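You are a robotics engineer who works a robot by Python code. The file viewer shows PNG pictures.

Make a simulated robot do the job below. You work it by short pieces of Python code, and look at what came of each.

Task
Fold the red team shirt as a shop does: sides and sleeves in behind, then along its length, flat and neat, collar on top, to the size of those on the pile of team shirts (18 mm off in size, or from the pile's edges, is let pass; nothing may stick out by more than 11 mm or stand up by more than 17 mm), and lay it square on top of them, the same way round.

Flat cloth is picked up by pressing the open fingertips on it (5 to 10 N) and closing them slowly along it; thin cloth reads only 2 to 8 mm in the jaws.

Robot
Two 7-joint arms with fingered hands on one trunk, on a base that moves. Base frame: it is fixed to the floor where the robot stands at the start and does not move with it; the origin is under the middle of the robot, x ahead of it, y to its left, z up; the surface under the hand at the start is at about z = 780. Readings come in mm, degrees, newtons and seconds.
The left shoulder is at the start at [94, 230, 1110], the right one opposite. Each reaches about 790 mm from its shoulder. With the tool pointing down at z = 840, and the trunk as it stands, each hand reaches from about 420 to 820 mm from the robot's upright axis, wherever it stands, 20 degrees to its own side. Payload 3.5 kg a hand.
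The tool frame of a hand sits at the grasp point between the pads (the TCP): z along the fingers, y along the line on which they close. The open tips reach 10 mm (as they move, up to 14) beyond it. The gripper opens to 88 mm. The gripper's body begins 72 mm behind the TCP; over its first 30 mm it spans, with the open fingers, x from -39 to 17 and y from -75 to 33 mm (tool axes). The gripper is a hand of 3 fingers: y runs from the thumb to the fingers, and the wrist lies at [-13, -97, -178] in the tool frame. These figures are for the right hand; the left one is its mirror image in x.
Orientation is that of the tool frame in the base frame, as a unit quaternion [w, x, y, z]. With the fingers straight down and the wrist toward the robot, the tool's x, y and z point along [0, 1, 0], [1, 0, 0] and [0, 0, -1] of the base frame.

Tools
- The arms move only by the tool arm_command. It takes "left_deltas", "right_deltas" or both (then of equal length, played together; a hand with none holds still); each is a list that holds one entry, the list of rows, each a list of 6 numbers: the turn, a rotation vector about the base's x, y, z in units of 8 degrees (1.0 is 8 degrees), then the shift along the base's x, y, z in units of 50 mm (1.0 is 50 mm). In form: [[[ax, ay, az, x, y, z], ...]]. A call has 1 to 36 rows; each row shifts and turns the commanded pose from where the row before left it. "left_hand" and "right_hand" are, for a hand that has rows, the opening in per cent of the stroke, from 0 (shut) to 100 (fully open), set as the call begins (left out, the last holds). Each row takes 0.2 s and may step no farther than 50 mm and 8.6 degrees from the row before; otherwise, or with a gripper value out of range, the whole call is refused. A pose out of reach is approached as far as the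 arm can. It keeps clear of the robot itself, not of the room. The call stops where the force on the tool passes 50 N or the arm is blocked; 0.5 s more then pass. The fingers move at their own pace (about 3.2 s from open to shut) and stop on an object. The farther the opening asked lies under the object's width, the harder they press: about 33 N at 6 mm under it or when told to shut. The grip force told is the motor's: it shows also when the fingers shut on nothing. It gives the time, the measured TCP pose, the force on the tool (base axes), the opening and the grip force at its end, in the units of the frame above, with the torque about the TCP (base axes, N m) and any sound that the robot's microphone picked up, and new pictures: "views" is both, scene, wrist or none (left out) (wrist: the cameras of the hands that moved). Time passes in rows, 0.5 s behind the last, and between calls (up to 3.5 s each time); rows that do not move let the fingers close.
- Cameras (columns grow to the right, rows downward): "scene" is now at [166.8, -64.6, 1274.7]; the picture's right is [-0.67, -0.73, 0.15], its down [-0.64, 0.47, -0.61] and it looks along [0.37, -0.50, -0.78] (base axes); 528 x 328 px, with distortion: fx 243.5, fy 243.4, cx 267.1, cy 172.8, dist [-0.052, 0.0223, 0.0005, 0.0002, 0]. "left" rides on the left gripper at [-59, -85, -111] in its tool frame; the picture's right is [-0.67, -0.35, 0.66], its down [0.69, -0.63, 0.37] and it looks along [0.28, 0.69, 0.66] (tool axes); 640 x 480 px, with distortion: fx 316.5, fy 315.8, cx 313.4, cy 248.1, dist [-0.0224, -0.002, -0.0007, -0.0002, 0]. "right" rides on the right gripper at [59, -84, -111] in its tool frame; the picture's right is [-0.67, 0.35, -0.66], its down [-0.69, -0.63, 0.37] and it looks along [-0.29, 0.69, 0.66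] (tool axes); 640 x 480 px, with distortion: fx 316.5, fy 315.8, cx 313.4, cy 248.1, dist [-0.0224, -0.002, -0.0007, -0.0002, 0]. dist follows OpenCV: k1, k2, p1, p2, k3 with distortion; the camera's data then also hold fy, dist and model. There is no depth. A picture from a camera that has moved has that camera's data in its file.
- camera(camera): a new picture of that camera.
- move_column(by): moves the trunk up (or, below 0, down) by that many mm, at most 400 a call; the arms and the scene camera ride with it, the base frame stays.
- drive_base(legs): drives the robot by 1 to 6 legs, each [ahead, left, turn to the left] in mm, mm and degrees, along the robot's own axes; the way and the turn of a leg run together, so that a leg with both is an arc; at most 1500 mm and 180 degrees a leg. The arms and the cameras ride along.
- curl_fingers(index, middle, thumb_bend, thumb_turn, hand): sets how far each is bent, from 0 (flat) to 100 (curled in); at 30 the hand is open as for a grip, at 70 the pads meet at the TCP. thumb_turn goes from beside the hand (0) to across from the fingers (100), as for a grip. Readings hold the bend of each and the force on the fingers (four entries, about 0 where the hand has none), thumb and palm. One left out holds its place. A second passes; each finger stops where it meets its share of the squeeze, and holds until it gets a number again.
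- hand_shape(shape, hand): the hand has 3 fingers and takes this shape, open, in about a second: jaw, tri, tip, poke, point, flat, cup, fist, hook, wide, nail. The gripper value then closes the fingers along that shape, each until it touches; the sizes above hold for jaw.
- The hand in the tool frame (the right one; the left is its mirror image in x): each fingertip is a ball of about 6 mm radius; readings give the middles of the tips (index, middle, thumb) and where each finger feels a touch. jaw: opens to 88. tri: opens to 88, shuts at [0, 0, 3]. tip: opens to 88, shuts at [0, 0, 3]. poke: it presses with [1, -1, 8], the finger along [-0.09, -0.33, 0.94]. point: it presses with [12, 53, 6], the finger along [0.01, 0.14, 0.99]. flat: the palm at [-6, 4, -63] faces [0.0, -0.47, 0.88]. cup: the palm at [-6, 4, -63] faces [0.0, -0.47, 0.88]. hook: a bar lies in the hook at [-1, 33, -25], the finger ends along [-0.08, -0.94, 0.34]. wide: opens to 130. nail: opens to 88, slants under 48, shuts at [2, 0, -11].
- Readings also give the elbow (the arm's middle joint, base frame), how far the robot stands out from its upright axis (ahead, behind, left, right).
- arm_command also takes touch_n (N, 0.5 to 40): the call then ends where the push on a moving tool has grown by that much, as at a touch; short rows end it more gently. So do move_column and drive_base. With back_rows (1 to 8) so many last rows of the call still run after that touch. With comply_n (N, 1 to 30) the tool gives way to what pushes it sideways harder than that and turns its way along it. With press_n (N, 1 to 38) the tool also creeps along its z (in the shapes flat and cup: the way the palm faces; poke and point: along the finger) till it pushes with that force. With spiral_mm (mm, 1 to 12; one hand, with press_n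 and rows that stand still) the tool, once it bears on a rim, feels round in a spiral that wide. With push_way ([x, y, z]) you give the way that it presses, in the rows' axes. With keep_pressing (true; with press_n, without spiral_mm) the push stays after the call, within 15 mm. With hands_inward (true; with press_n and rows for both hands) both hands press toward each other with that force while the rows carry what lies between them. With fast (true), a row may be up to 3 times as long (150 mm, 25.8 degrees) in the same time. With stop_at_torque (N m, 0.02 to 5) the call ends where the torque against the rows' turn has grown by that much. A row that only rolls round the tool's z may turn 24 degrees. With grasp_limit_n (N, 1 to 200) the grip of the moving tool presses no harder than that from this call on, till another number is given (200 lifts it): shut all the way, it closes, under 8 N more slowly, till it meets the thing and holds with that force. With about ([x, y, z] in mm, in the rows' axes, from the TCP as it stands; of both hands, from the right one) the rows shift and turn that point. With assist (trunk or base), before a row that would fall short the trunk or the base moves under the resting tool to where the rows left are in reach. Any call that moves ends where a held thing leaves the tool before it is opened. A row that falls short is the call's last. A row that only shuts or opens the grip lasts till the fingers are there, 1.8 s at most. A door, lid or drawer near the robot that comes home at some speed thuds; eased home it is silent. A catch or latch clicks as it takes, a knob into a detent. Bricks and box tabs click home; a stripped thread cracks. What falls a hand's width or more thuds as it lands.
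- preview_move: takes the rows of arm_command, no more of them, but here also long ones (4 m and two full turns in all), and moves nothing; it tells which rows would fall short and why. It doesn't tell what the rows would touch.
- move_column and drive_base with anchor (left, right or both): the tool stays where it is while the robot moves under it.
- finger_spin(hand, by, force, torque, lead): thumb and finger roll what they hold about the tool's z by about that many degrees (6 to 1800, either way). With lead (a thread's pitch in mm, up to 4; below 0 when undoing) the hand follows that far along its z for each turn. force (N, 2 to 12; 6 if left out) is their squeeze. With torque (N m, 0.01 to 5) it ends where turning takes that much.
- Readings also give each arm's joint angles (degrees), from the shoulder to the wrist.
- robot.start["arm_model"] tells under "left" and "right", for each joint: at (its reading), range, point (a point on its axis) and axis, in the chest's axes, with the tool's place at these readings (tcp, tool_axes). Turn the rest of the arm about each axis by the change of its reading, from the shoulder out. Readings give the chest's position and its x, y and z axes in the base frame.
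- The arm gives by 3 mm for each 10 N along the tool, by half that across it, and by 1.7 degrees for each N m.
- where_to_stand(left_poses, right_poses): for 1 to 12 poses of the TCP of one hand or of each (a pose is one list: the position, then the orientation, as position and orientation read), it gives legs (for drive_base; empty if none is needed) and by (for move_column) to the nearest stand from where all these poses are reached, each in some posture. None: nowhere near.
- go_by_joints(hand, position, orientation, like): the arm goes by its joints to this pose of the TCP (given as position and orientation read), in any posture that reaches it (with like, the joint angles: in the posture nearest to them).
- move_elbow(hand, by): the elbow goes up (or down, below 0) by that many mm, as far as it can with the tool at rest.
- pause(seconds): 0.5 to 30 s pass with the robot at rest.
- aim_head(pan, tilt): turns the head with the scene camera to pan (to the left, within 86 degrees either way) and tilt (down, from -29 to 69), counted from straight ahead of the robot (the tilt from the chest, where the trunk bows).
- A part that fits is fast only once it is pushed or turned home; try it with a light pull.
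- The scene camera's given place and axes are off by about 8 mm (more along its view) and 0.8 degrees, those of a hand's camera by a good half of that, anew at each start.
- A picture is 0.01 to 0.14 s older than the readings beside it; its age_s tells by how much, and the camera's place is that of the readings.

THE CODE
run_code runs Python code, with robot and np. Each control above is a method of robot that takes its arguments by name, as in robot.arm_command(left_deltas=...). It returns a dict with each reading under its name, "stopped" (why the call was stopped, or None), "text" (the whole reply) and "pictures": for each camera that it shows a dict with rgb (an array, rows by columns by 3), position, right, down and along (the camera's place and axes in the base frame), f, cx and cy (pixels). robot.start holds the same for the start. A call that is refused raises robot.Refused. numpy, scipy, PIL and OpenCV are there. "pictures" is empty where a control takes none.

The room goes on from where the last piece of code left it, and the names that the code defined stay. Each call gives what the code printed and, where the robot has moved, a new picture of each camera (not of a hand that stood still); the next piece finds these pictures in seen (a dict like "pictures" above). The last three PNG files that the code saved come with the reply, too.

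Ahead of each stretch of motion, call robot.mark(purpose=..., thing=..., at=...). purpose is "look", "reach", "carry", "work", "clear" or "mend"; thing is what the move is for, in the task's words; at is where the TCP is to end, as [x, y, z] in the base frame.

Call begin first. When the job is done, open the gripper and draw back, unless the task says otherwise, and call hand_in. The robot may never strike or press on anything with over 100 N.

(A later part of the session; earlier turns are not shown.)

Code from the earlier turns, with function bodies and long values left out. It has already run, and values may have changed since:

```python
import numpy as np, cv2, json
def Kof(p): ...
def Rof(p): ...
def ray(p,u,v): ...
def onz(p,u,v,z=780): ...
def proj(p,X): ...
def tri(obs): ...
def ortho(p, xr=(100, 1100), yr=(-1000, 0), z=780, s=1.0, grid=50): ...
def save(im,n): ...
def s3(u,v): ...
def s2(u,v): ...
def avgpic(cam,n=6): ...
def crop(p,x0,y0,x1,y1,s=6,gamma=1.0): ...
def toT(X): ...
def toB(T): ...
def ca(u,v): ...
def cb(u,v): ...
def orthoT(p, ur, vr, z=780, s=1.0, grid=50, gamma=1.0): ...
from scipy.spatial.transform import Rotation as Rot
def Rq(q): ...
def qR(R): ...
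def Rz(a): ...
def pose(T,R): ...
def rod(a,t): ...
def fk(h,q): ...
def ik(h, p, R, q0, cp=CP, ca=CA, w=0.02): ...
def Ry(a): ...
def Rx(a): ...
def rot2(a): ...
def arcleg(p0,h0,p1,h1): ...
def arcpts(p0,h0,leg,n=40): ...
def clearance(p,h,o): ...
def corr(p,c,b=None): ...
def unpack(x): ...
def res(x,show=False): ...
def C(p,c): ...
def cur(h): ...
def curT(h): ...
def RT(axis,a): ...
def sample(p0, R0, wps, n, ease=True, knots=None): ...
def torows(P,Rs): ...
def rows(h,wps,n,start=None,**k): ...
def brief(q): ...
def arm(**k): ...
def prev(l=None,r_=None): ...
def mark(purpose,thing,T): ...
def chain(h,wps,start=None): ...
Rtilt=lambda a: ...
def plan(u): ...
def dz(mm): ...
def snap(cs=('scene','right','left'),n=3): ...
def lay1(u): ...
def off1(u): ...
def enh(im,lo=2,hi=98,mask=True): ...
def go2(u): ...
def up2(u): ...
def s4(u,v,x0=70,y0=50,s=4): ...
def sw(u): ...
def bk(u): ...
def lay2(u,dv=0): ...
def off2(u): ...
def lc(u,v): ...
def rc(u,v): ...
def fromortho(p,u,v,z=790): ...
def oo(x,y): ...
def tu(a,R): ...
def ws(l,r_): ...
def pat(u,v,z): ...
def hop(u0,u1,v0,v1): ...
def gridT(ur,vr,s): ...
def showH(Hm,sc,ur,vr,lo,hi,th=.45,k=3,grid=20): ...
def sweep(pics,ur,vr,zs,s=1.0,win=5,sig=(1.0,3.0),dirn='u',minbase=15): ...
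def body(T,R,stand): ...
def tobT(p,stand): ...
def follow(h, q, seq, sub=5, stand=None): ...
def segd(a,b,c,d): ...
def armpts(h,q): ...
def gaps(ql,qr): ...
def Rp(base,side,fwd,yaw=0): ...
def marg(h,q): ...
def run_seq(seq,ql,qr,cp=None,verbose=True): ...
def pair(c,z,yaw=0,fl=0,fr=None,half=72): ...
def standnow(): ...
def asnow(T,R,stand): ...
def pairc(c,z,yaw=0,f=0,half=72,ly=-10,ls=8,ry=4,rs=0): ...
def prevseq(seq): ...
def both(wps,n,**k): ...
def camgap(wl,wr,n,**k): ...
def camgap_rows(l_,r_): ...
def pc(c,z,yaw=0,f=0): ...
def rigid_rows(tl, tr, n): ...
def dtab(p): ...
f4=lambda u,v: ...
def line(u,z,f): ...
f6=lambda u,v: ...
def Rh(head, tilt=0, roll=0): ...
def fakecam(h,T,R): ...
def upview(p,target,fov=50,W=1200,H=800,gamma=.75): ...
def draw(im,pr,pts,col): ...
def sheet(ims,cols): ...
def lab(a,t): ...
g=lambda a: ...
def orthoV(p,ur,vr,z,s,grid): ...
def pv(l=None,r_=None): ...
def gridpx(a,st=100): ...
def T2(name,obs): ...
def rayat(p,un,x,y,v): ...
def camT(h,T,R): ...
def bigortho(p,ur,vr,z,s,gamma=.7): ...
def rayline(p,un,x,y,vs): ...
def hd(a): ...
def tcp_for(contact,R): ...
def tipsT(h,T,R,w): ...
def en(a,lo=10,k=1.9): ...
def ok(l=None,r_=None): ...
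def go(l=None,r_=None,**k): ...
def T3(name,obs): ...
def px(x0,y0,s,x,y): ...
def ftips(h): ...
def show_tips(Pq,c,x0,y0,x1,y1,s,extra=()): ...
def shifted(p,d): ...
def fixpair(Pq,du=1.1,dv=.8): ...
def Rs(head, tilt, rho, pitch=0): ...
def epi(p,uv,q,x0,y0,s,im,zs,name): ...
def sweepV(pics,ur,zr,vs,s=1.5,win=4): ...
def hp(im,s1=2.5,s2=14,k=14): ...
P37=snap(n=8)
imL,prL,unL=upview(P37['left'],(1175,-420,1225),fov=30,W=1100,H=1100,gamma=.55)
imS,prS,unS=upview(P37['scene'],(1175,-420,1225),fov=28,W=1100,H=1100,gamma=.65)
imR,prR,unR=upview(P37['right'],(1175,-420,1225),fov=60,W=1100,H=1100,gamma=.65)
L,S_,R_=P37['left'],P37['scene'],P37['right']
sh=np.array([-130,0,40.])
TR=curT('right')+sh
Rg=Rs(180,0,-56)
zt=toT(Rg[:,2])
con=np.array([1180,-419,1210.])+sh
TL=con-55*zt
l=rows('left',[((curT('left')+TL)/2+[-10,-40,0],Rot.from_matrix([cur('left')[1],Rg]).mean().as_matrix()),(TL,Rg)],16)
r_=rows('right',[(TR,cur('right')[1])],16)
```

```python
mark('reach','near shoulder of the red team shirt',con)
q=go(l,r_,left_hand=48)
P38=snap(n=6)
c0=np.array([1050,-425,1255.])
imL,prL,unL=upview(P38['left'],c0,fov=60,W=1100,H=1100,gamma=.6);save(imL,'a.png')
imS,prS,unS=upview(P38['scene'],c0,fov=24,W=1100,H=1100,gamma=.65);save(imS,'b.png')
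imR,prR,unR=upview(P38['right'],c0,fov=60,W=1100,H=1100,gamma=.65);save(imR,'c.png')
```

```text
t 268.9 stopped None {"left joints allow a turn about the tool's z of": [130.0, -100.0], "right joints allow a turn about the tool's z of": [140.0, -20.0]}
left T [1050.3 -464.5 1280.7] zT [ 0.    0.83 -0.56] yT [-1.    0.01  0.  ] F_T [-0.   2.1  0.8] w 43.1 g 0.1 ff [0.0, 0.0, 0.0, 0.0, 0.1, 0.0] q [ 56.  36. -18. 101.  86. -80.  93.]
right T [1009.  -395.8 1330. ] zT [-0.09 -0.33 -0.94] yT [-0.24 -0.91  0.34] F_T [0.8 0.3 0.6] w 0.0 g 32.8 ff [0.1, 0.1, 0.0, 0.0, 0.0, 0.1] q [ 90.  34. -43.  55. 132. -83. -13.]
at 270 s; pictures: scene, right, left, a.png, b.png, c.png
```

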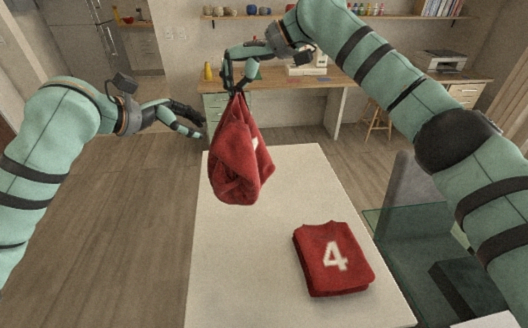

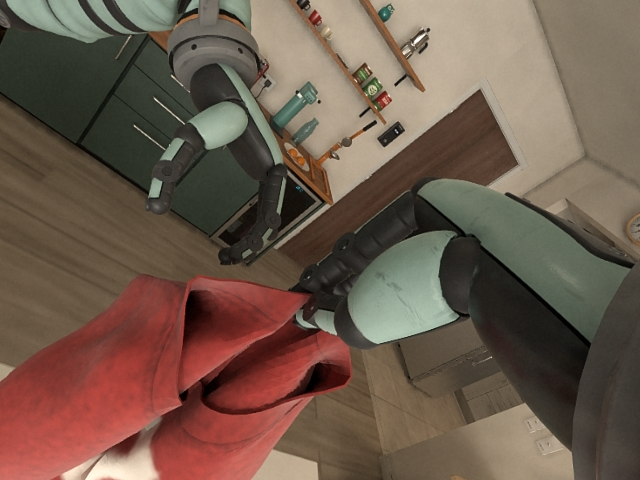

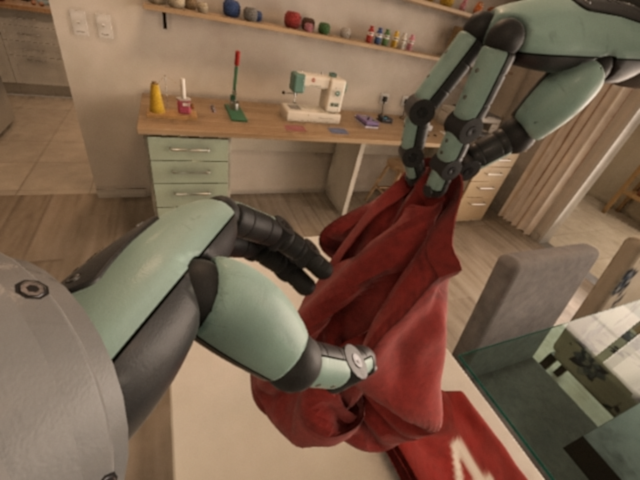

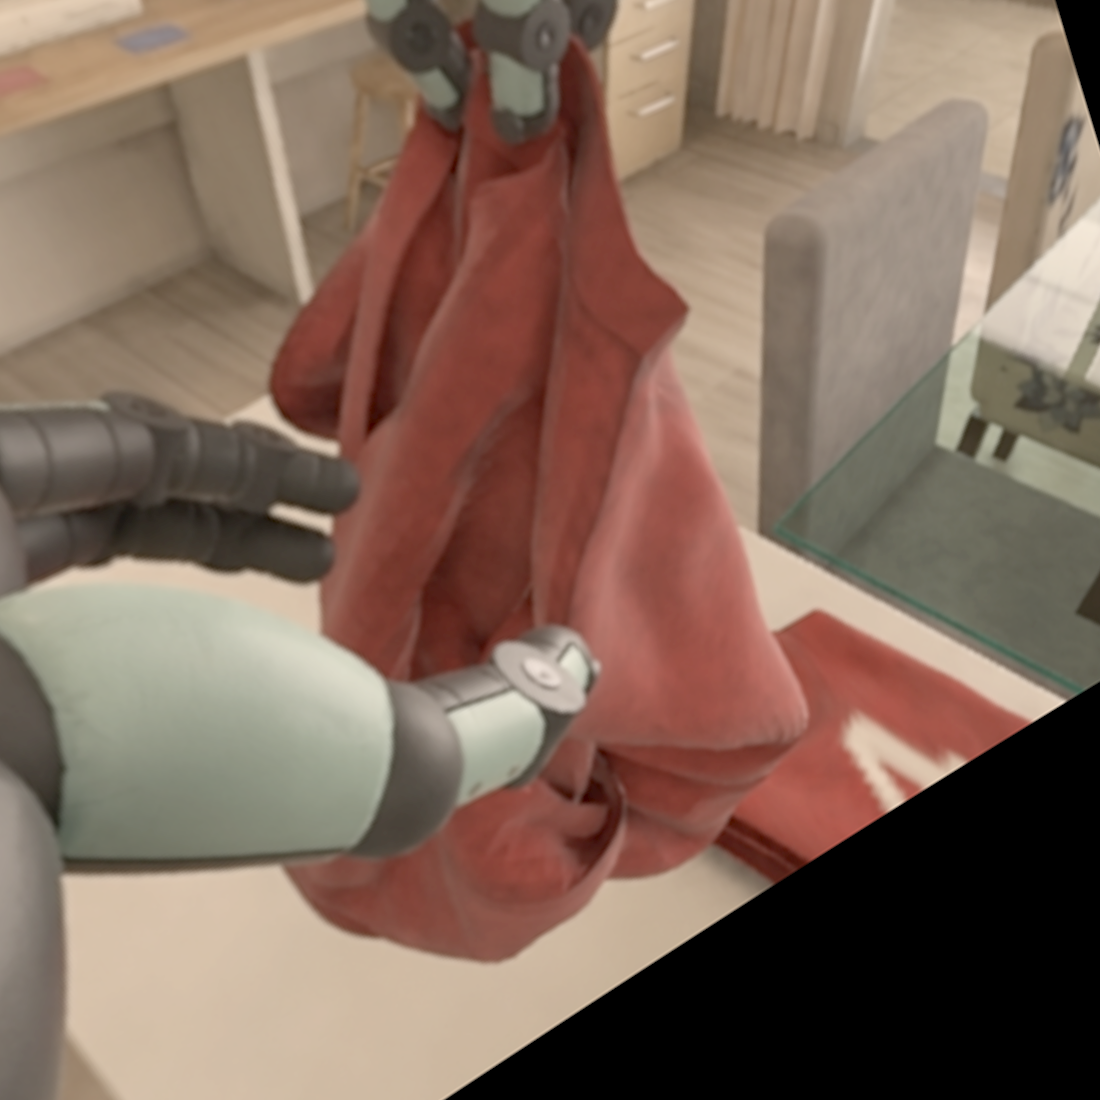

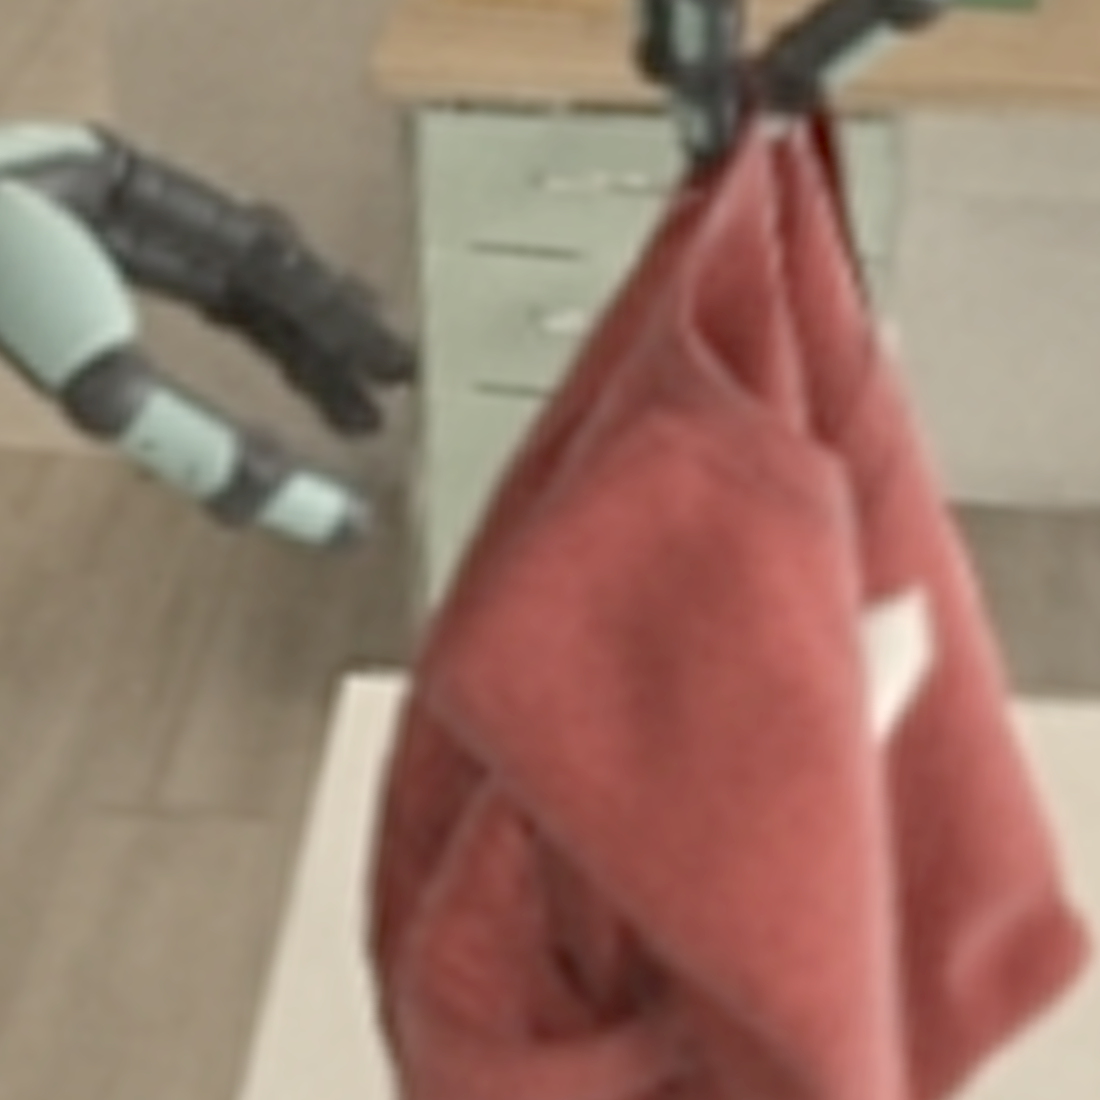

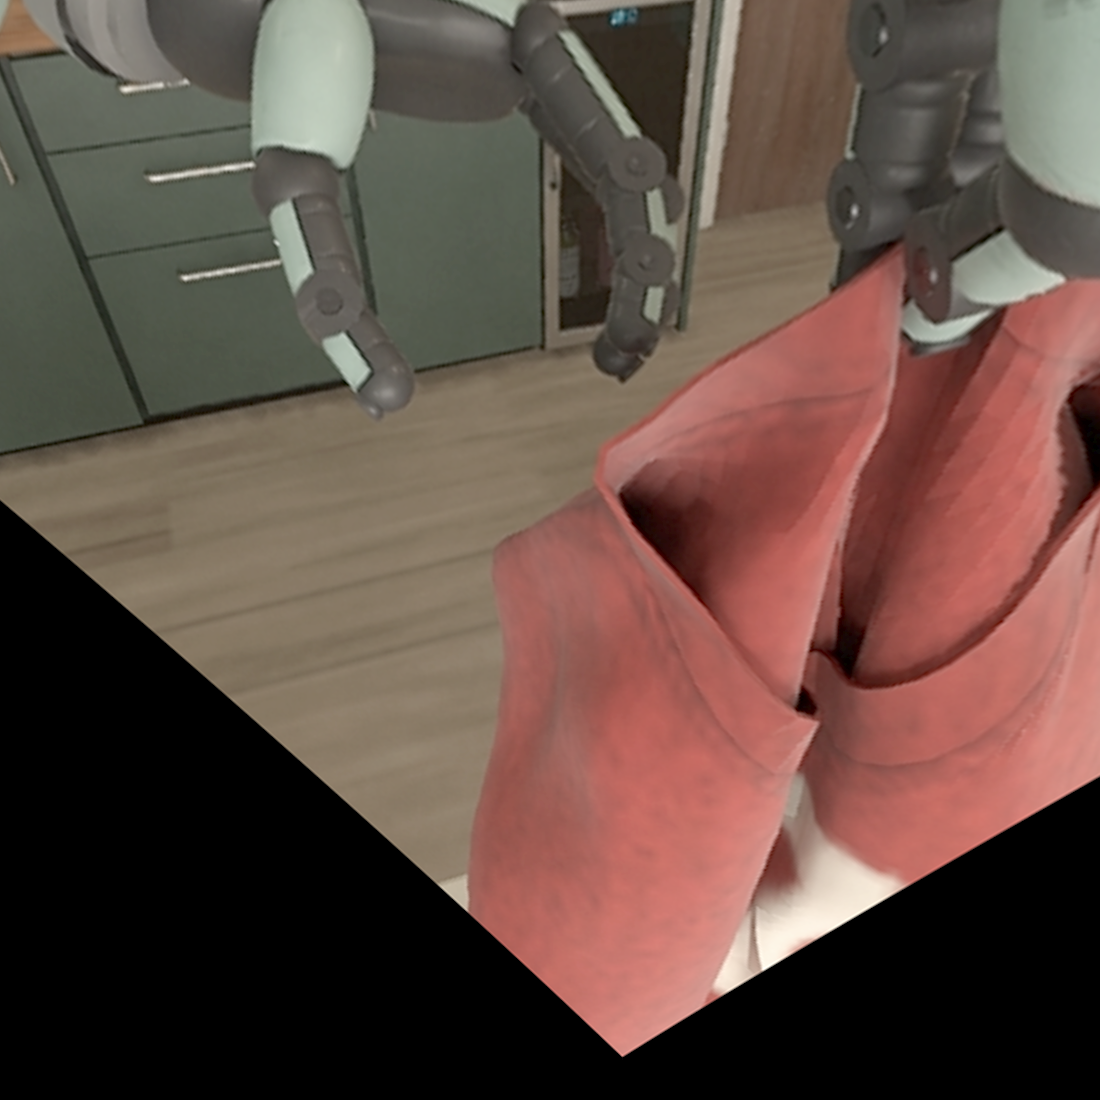

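```python
L,S_,R_=P38['left'],P38['scene'],P38['right']
tip=T2('tip LR',[(L,unL,688,308),(R_,unR,600,465)])
T2('collar seam',[(L,unL,642,358),(S_,unS,650,340)])
def isect(pA,unA,ptA,pB,unB,lineB):
    # ray through ptA cut by the plane of camera B through the picture line lineB
    d=ray(pA,*unA(*ptA));n=np.cross(ray(pB,*unB(*lineB[0])),ray(pB,*unB(*lineB[1])))
    t=((pB['position']-pA['position'])@n)/(d@n);return toT(pA['position']+t*d).round(1)
for pt in [(640,360),(618,440),(595,530),(572,610),(535,480),(533,600),(545,400),(520,400),(430,570),(400,420)]:
    print(pt,isect(L,unL,pt,S_,unS,[(640,350),(430,670)]))
con=np.array([1052,-419,1249.])
Tg=tcp_for(con,Rg)
ims=[]
for im,pr in((imL,prL),(imS,prS),(imR,prR)):
    a=im.copy()
    for t in tipsT('left',Tg,Rg,43): cv2.circle(a,pr(t),14,(0,255,0),2)
    cv2.circle(a,pr(con),6,(0,255,255),-1)
    ims.append(cv2.resize(a[200:900,250:850],None,fx=1,fy=1))
save(np.hstack(ims),'a.png')
```

```text
tip LR [1054.9 -394.8 1303.1] [3.4, 3.4]
collar seam [1056.8 -407.5 1300.8] [3.5, 3.5]
(640, 360) [1058.9 -410.4 1298.6]
(618, 440) [1060.6 -418.1 1285.8]
(595, 530) [1063.1 -427.1 1270.8]
(572, 610) [1064.8 -435.7 1256.5]
(535, 480) [1044.4 -423.1 1270. ]
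(533, 600) [1054.7 -435.8 1252. ]
(545, 400) [1039.9 -414.7 1282.9]
(520, 400) [1033.3 -414.9 1279.8]
(430, 570) [1023.1 -435.6 1238.7]
(400, 420) [ 997.8 -418.3 1258.7]
at 270 s; pictures: a.png
```

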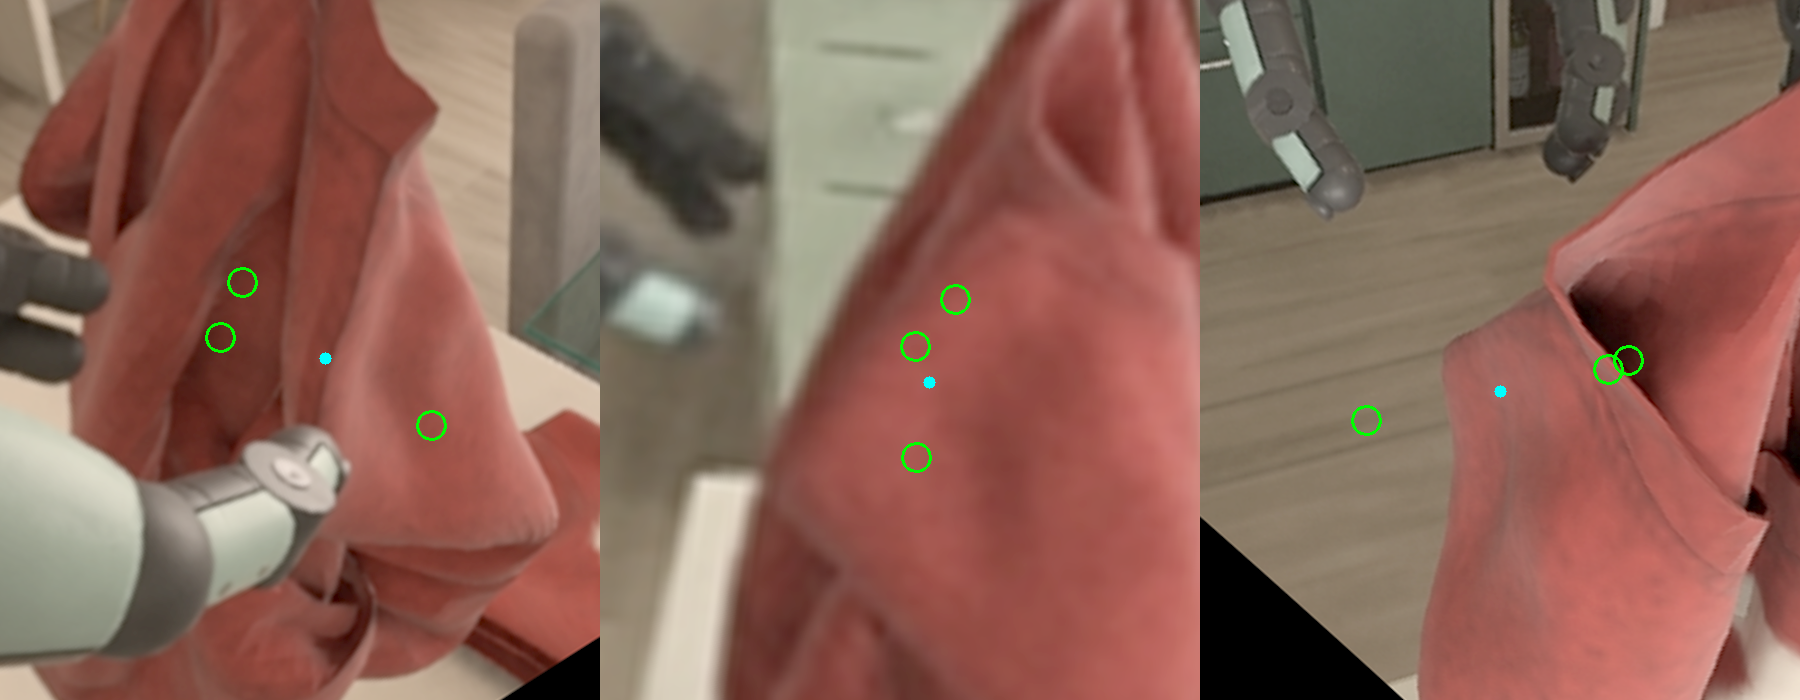

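```python
con=np.array([1055,-422,1248.])
Tg=tcp_for(con,Rg)
mark('reach','near shoulder of the red team shirt',Tg)
q=go(rows('left',[(Tg,Rg)],7),None,left_hand=43)
q=arm(left_deltas=[[0]*6]*7,left_hand=0)
P39=snap(n=4)
imL,prL,unL=upview(P39['left'],con,fov=70,W=1100,H=1100,gamma=.6);save(imL,'a.png')
imS,prS,unS=upview(P39['scene'],con,fov=24,W=1100,H=1100,gamma=.65);save(imS,'b.png')
```

```text
t 271.6 stopped None {"left joints allow a turn about the tool's z of": [140.0, -100.0]}
left T [1055.3 -423.6 1249.5] zT [-0.    0.83 -0.56] yT [-1. -0.  0.] F_T [-0.2  1.9  1.8] w 36.1 g 0.0 ff [0.0, 0.1, 0.0, 0.0, 0.0, 0.1] q [ 54.  31. -22. 102.  77. -78.  96.]
right T [1008.8 -395.5 1329.9] zT [-0.09 -0.33 -0.94] yT [-0.25 -0.91  0.34] F_T [0.9 0.4 0.6] w 0.0 g 32.8 ff [0.1, 0.0, 0.1, 0.0, 0.1, 0.0] q [ 90.  34. -43.  55. 132. -83. -13.]
t 274.9 stopped None {'left_mean force': [0.34, 2.01, 1.96], 'right_mean force': [1.01, 0.01, 0.52], "left joints allow a turn about the tool's z of": [140.0, -100.0]}
left T [1055.  -424.  1249.7] zT [-0.    0.83 -0.56] yT [-1. -0.  0.] F_T [-0.2  2.   2. ] w 0.0 g 33.1 ff [0.0, 0.0, 0.0, 0.0, 0.0, 0.1] q [ 54.  31. -22. 102.  77. -78.  96.]
right T [1008.9 -395.7 1329.9] zT [-0.09 -0.33 -0.94] yT [-0.25 -0.91  0.34] F_T [1.  0.3 0.5] w 0.0 g 33.1 ff [0.1, 0.1, 0.1, 0.0, 0.1, 0.0] q [ 90.  34. -43.  55. 132. -83. -13.]
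at 275 s; pictures: scene, left, a.png, b.png
```

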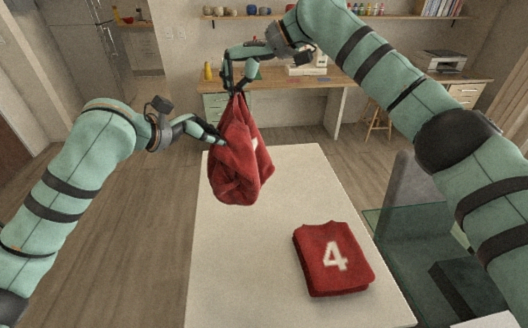

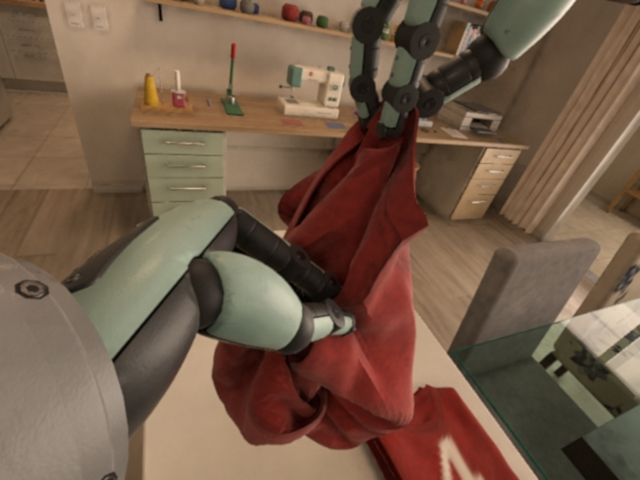

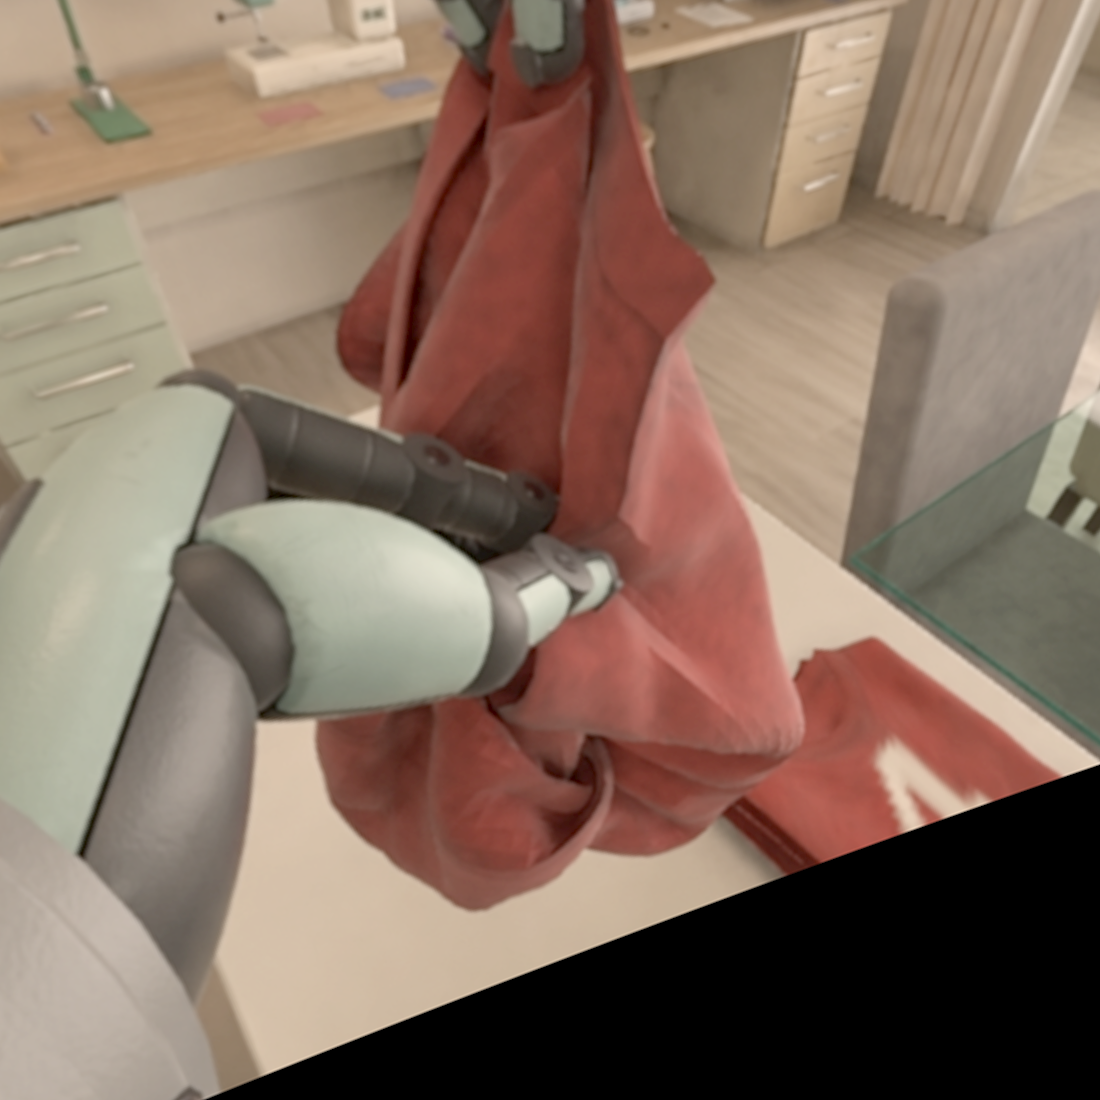

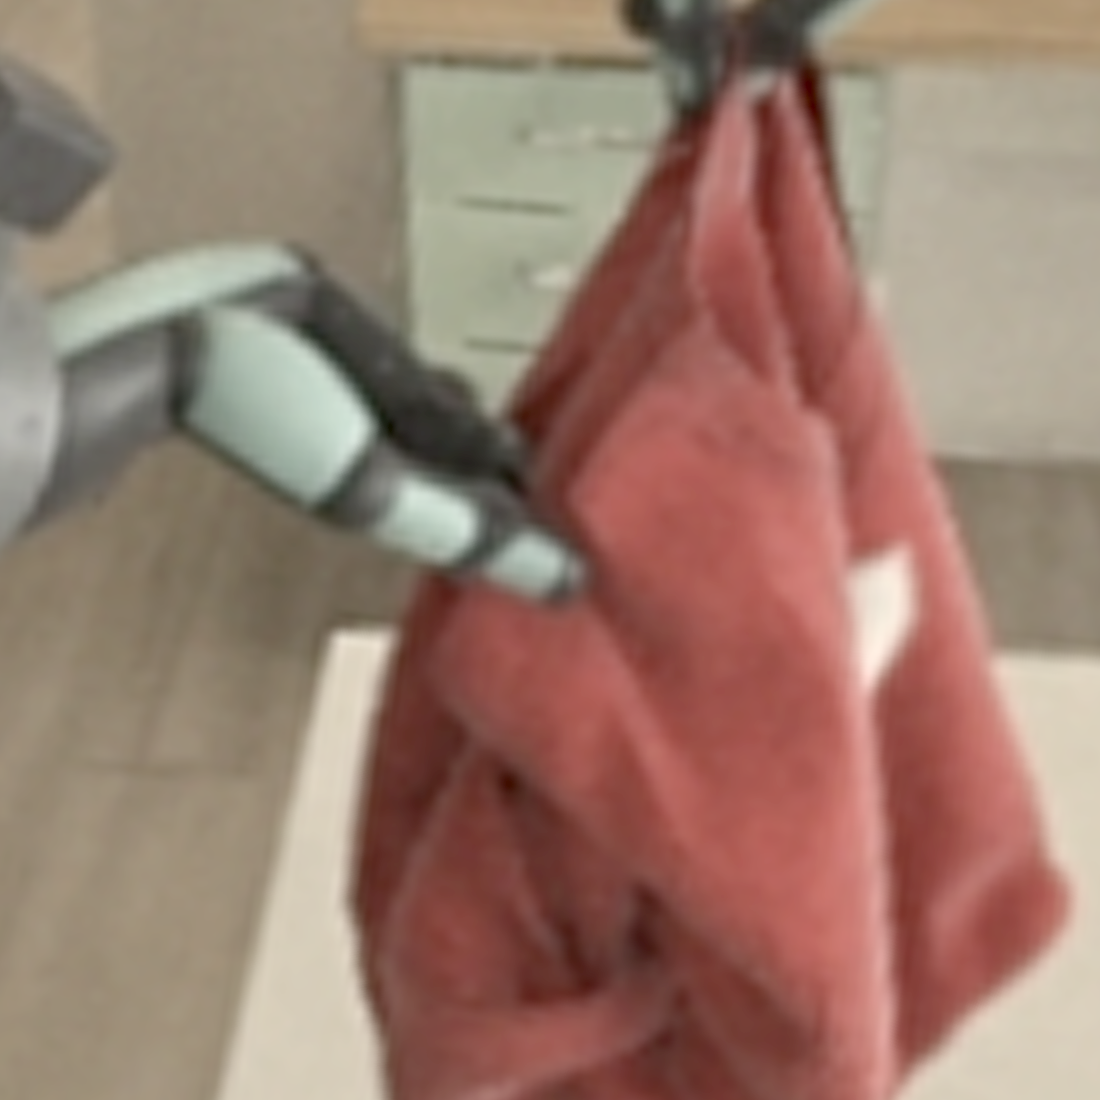

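```python
TL=np.array([1030,-500,1335.]);TR=np.array([1025,-405,1340.])
l=rows('left',[(TL,Rs(180,10,-28))],12)
r_=rows('right',[(TR,Rs(195,10,25))],12)
print(camgap_rows(l,r_))
mark('mend','red team shirt',TL)
q=go(l,r_)
P40=snap(n=3)
imS,prS,unS=upview(P40['scene'],(1030,-440,1220),fov=45,W=1100,H=1100,gamma=.65);save(imS,'b.png')
```

```text
[192. 186. 177. 166. 156. 145. 135. 125. 116. 107. 102. 100.]
t 277.8 stopped None {"left joints allow a turn about the tool's z of": [130.0, -90.0], "right joints allow a turn about the tool's z of": [100.0, -100.0]}
left T [1029.4 -500.3 1335. ] zT [-0.17  0.46 -0.87] yT [-0.99 -0.08  0.15] F_T [ 0.8  2.2 -1. ] w 0.0 g 33.3 ff [0.1, 0.1, 0.0, 0.0, 0.1, 0.0] q [  74.   42.  -28.   96.   87. -103.   97.]
right T [1025.5 -404.8 1340.6] zT [-0.17 -0.46 -0.87] yT [-0.95 -0.16  0.27] F_T [1.9 0.1 0.1] w 0.0 g 32.9 ff [0.1, 0.1, 0.0, 0.0, 0.1, 0.1] q [ 98.  49. -65.  90.  89. -63.  85.]
at 278 s; pictures: scene, right, left, b.png
```

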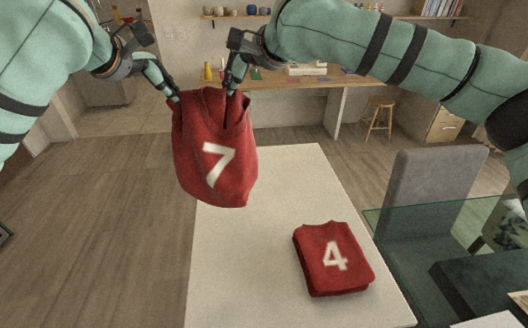

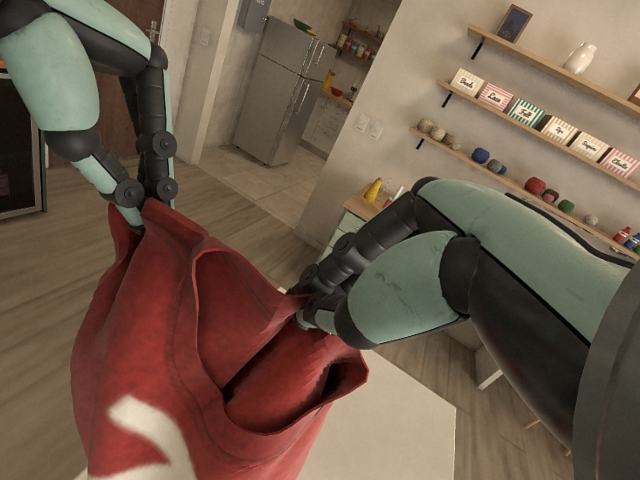

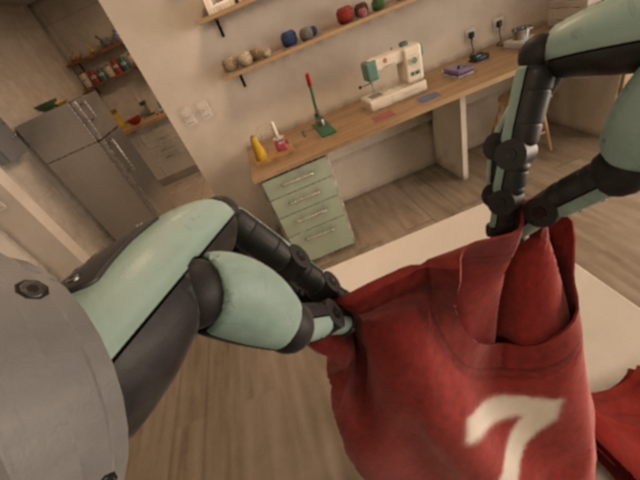

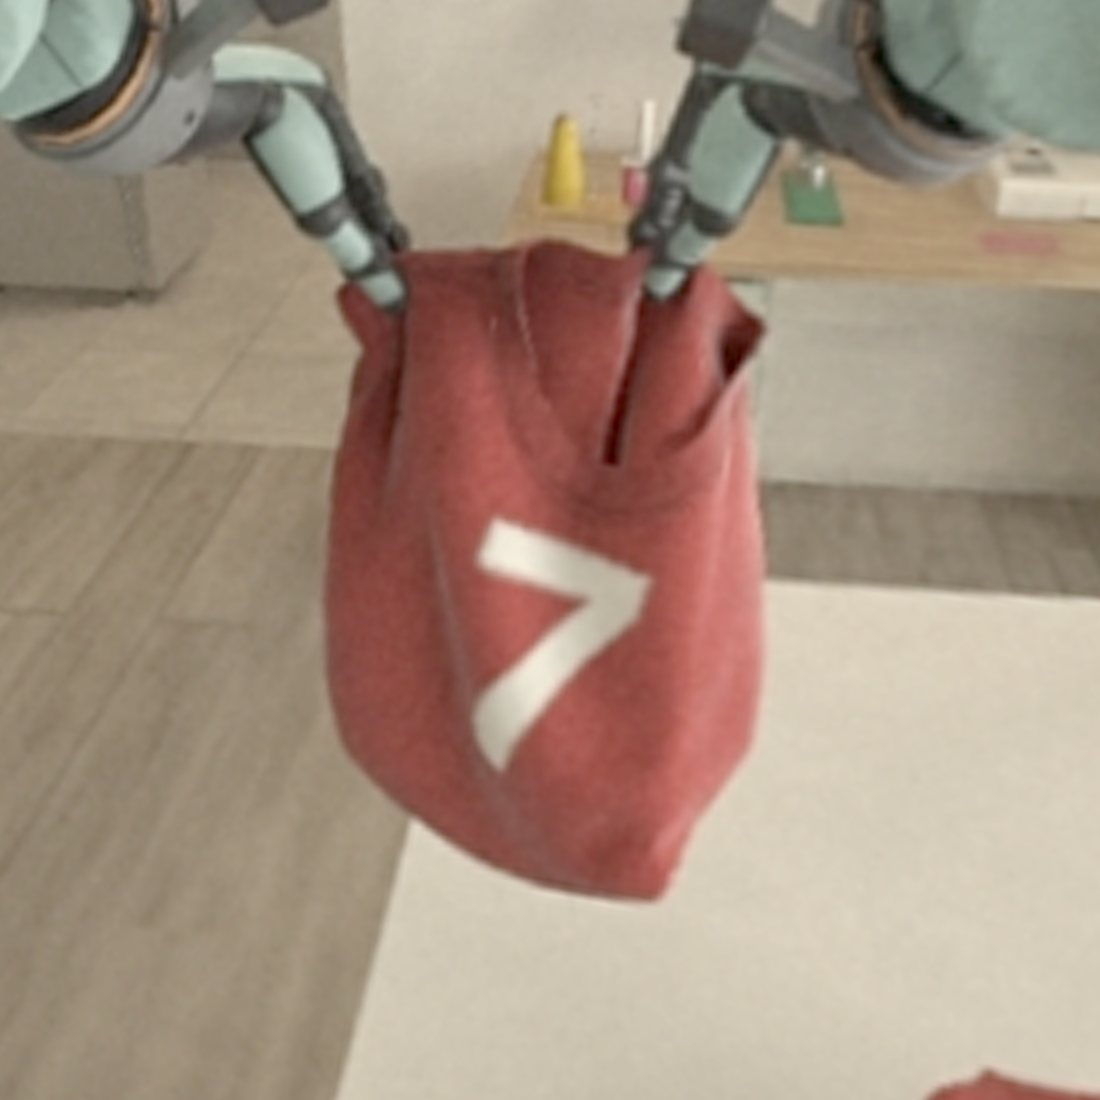

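```python
R0=cur('right')[1];T0=curT('right')
TR=np.array([1040,-290,1250.])
r_=[[0]*6]*4+rows('right',[(T0+[5,25,30],R0),(np.array([1035,-310,1340.]),Rs(185,5,42)),(TR,Rs(180,0,60))],14)
mark('reach','far shoulder of the red team shirt',TR)
q=go(None,r_,right_hand=50)
P41=snap(n=4)
imS,prS,unS=upview(P41['scene'],(1030,-460,1100),fov=50,W=1100,H=1400,gamma=.65);save(imS,'b.png')
imR,prR,unR=upview(P41['right'],(1030,-470,1170),fov=80,W=1200,H=1400,gamma=.65);save(imR,'c.png')
```

```text
t 283.6 stopped None {"right joints allow a turn about the tool's z of": [100.0, -120.0]}
left T [1029.7 -499.1 1335. ] zT [-0.17  0.46 -0.87] yT [-0.98 -0.08  0.15] F_T [ 0.3  1.9 -1.8] w 0.0 g 32.7 ff [0.0, 0.0, 0.0, 0.1, 0.1, 0.1] q [  74.   42.  -28.   96.   87. -102.   97.]
right T [1040.7 -289.8 1249.7] zT [ 0.   -0.86 -0.5 ] yT [-1.   -0.   -0.01] F_T [ 1.3 -0.8  2.9] w 44.2 g 0.1 ff [0.0, 0.0, 0.0, 0.0, 0.0, 0.0] q [ 66.  66. -54.  99. 104. -36.  73.]
at 286 s; pictures: scene, right, b.png, c.png
```

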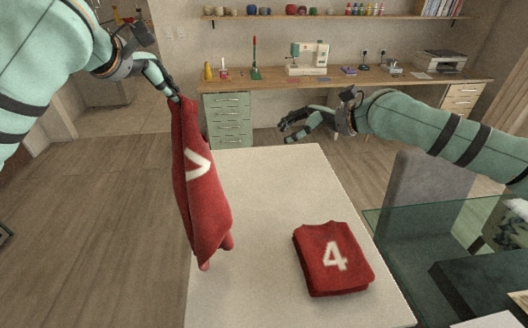

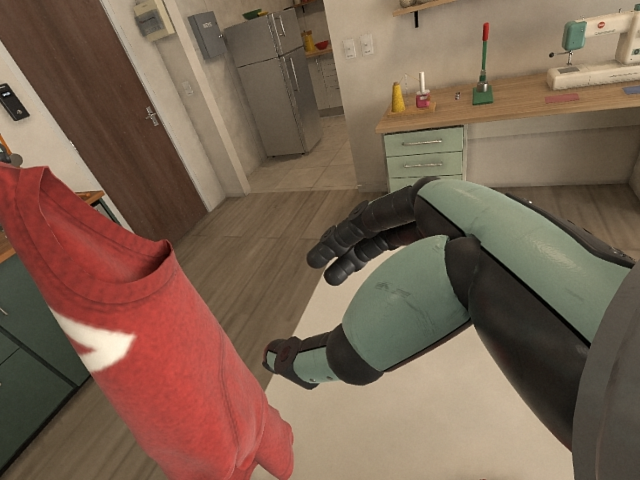

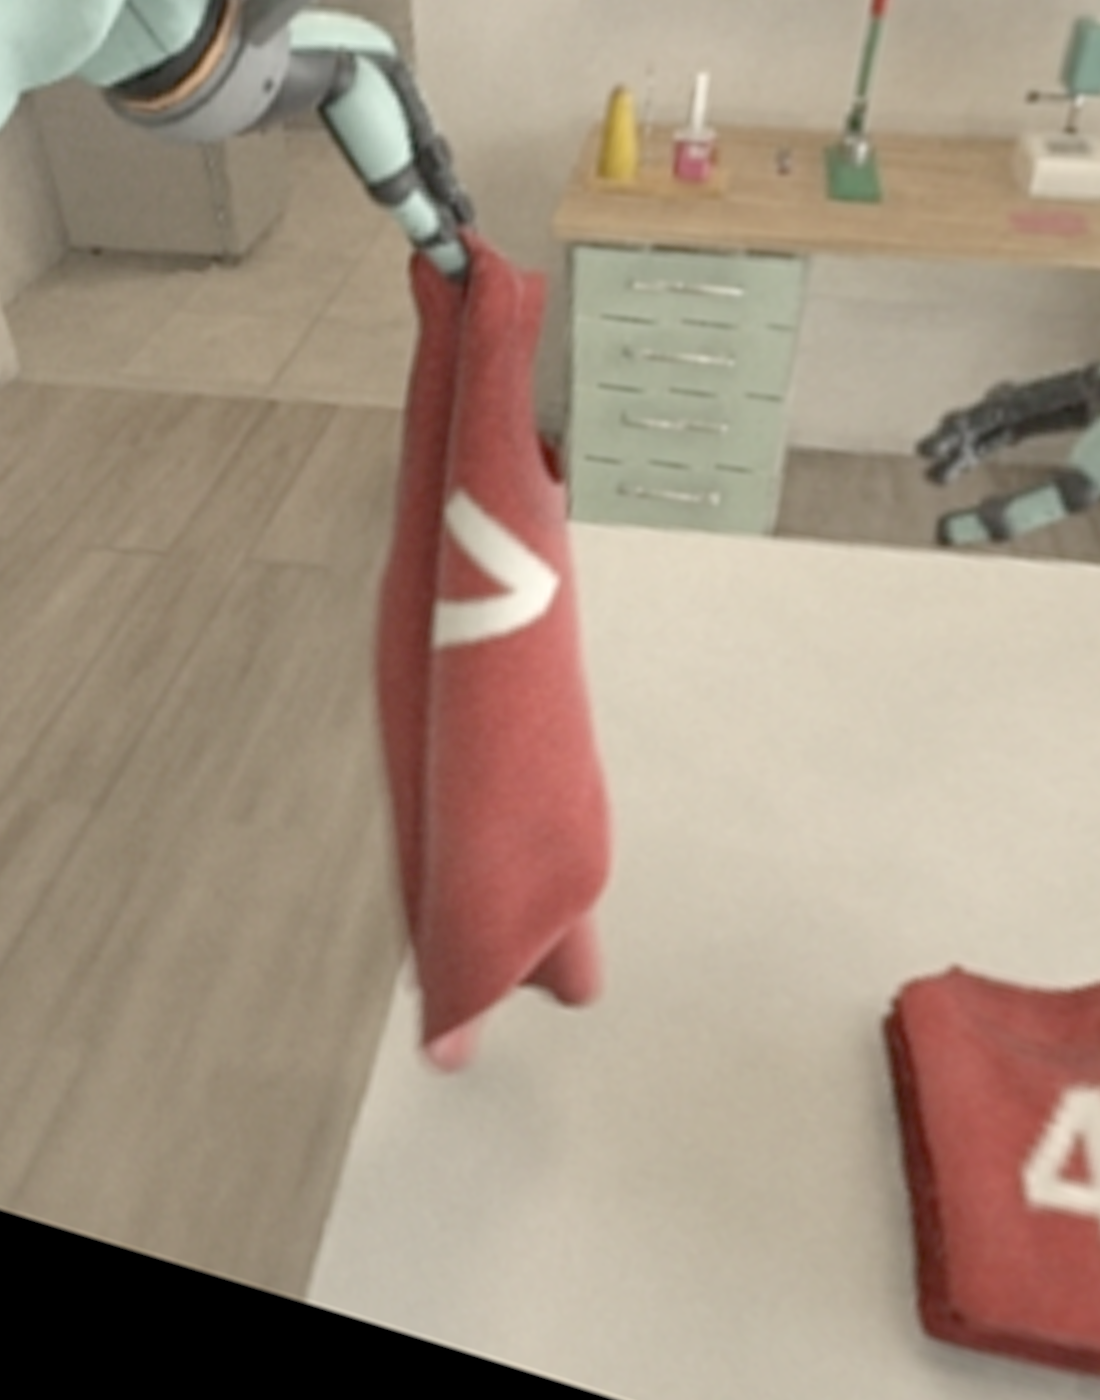

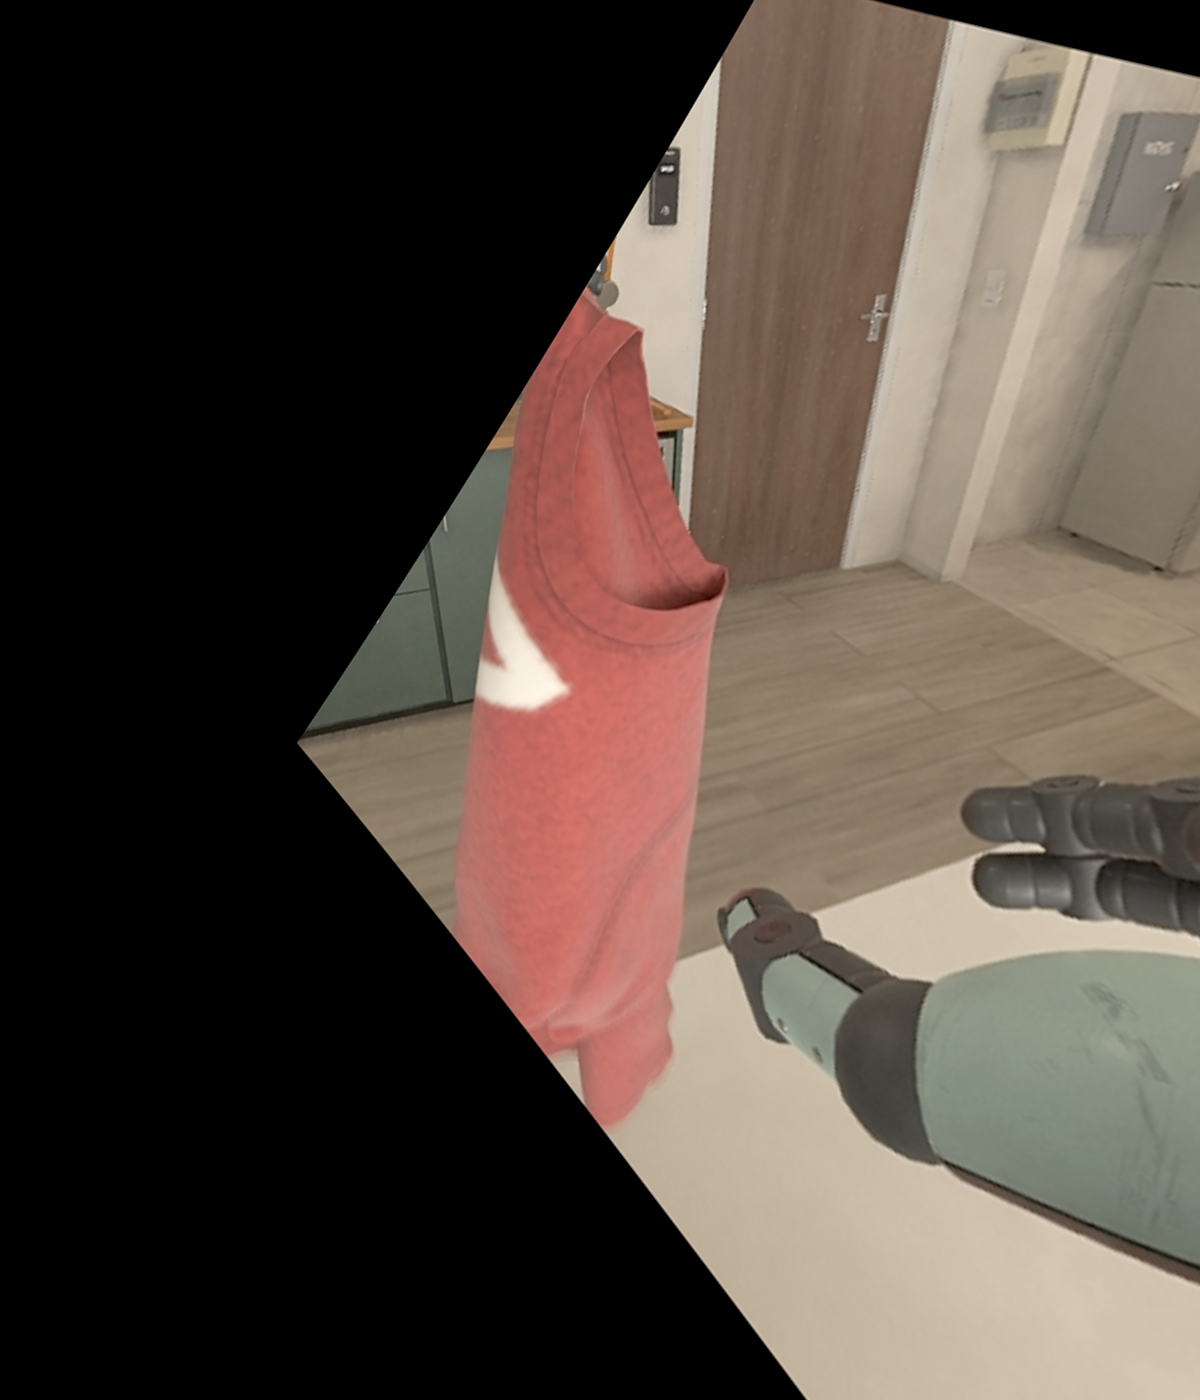

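```python
P41=snap(n=6)
c0=np.array([1010,-460,1180.])
imL,prL,unL=upview(P41['left'],c0,fov=60,W=1100,H=1100,gamma=.6);save(imL,'a.png')
imS,prS,unS=upview(P41['scene'],c0,fov=26,W=1100,H=1100,gamma=.65);save(imS,'b.png')
imR,prR,unR=upview(P41['right'],c0,fov=44,W=1100,H=1100,gamma=.65);save(imR,'c.png')
```

```text
at 286 s; pictures: a.png, b.png, c.png
```

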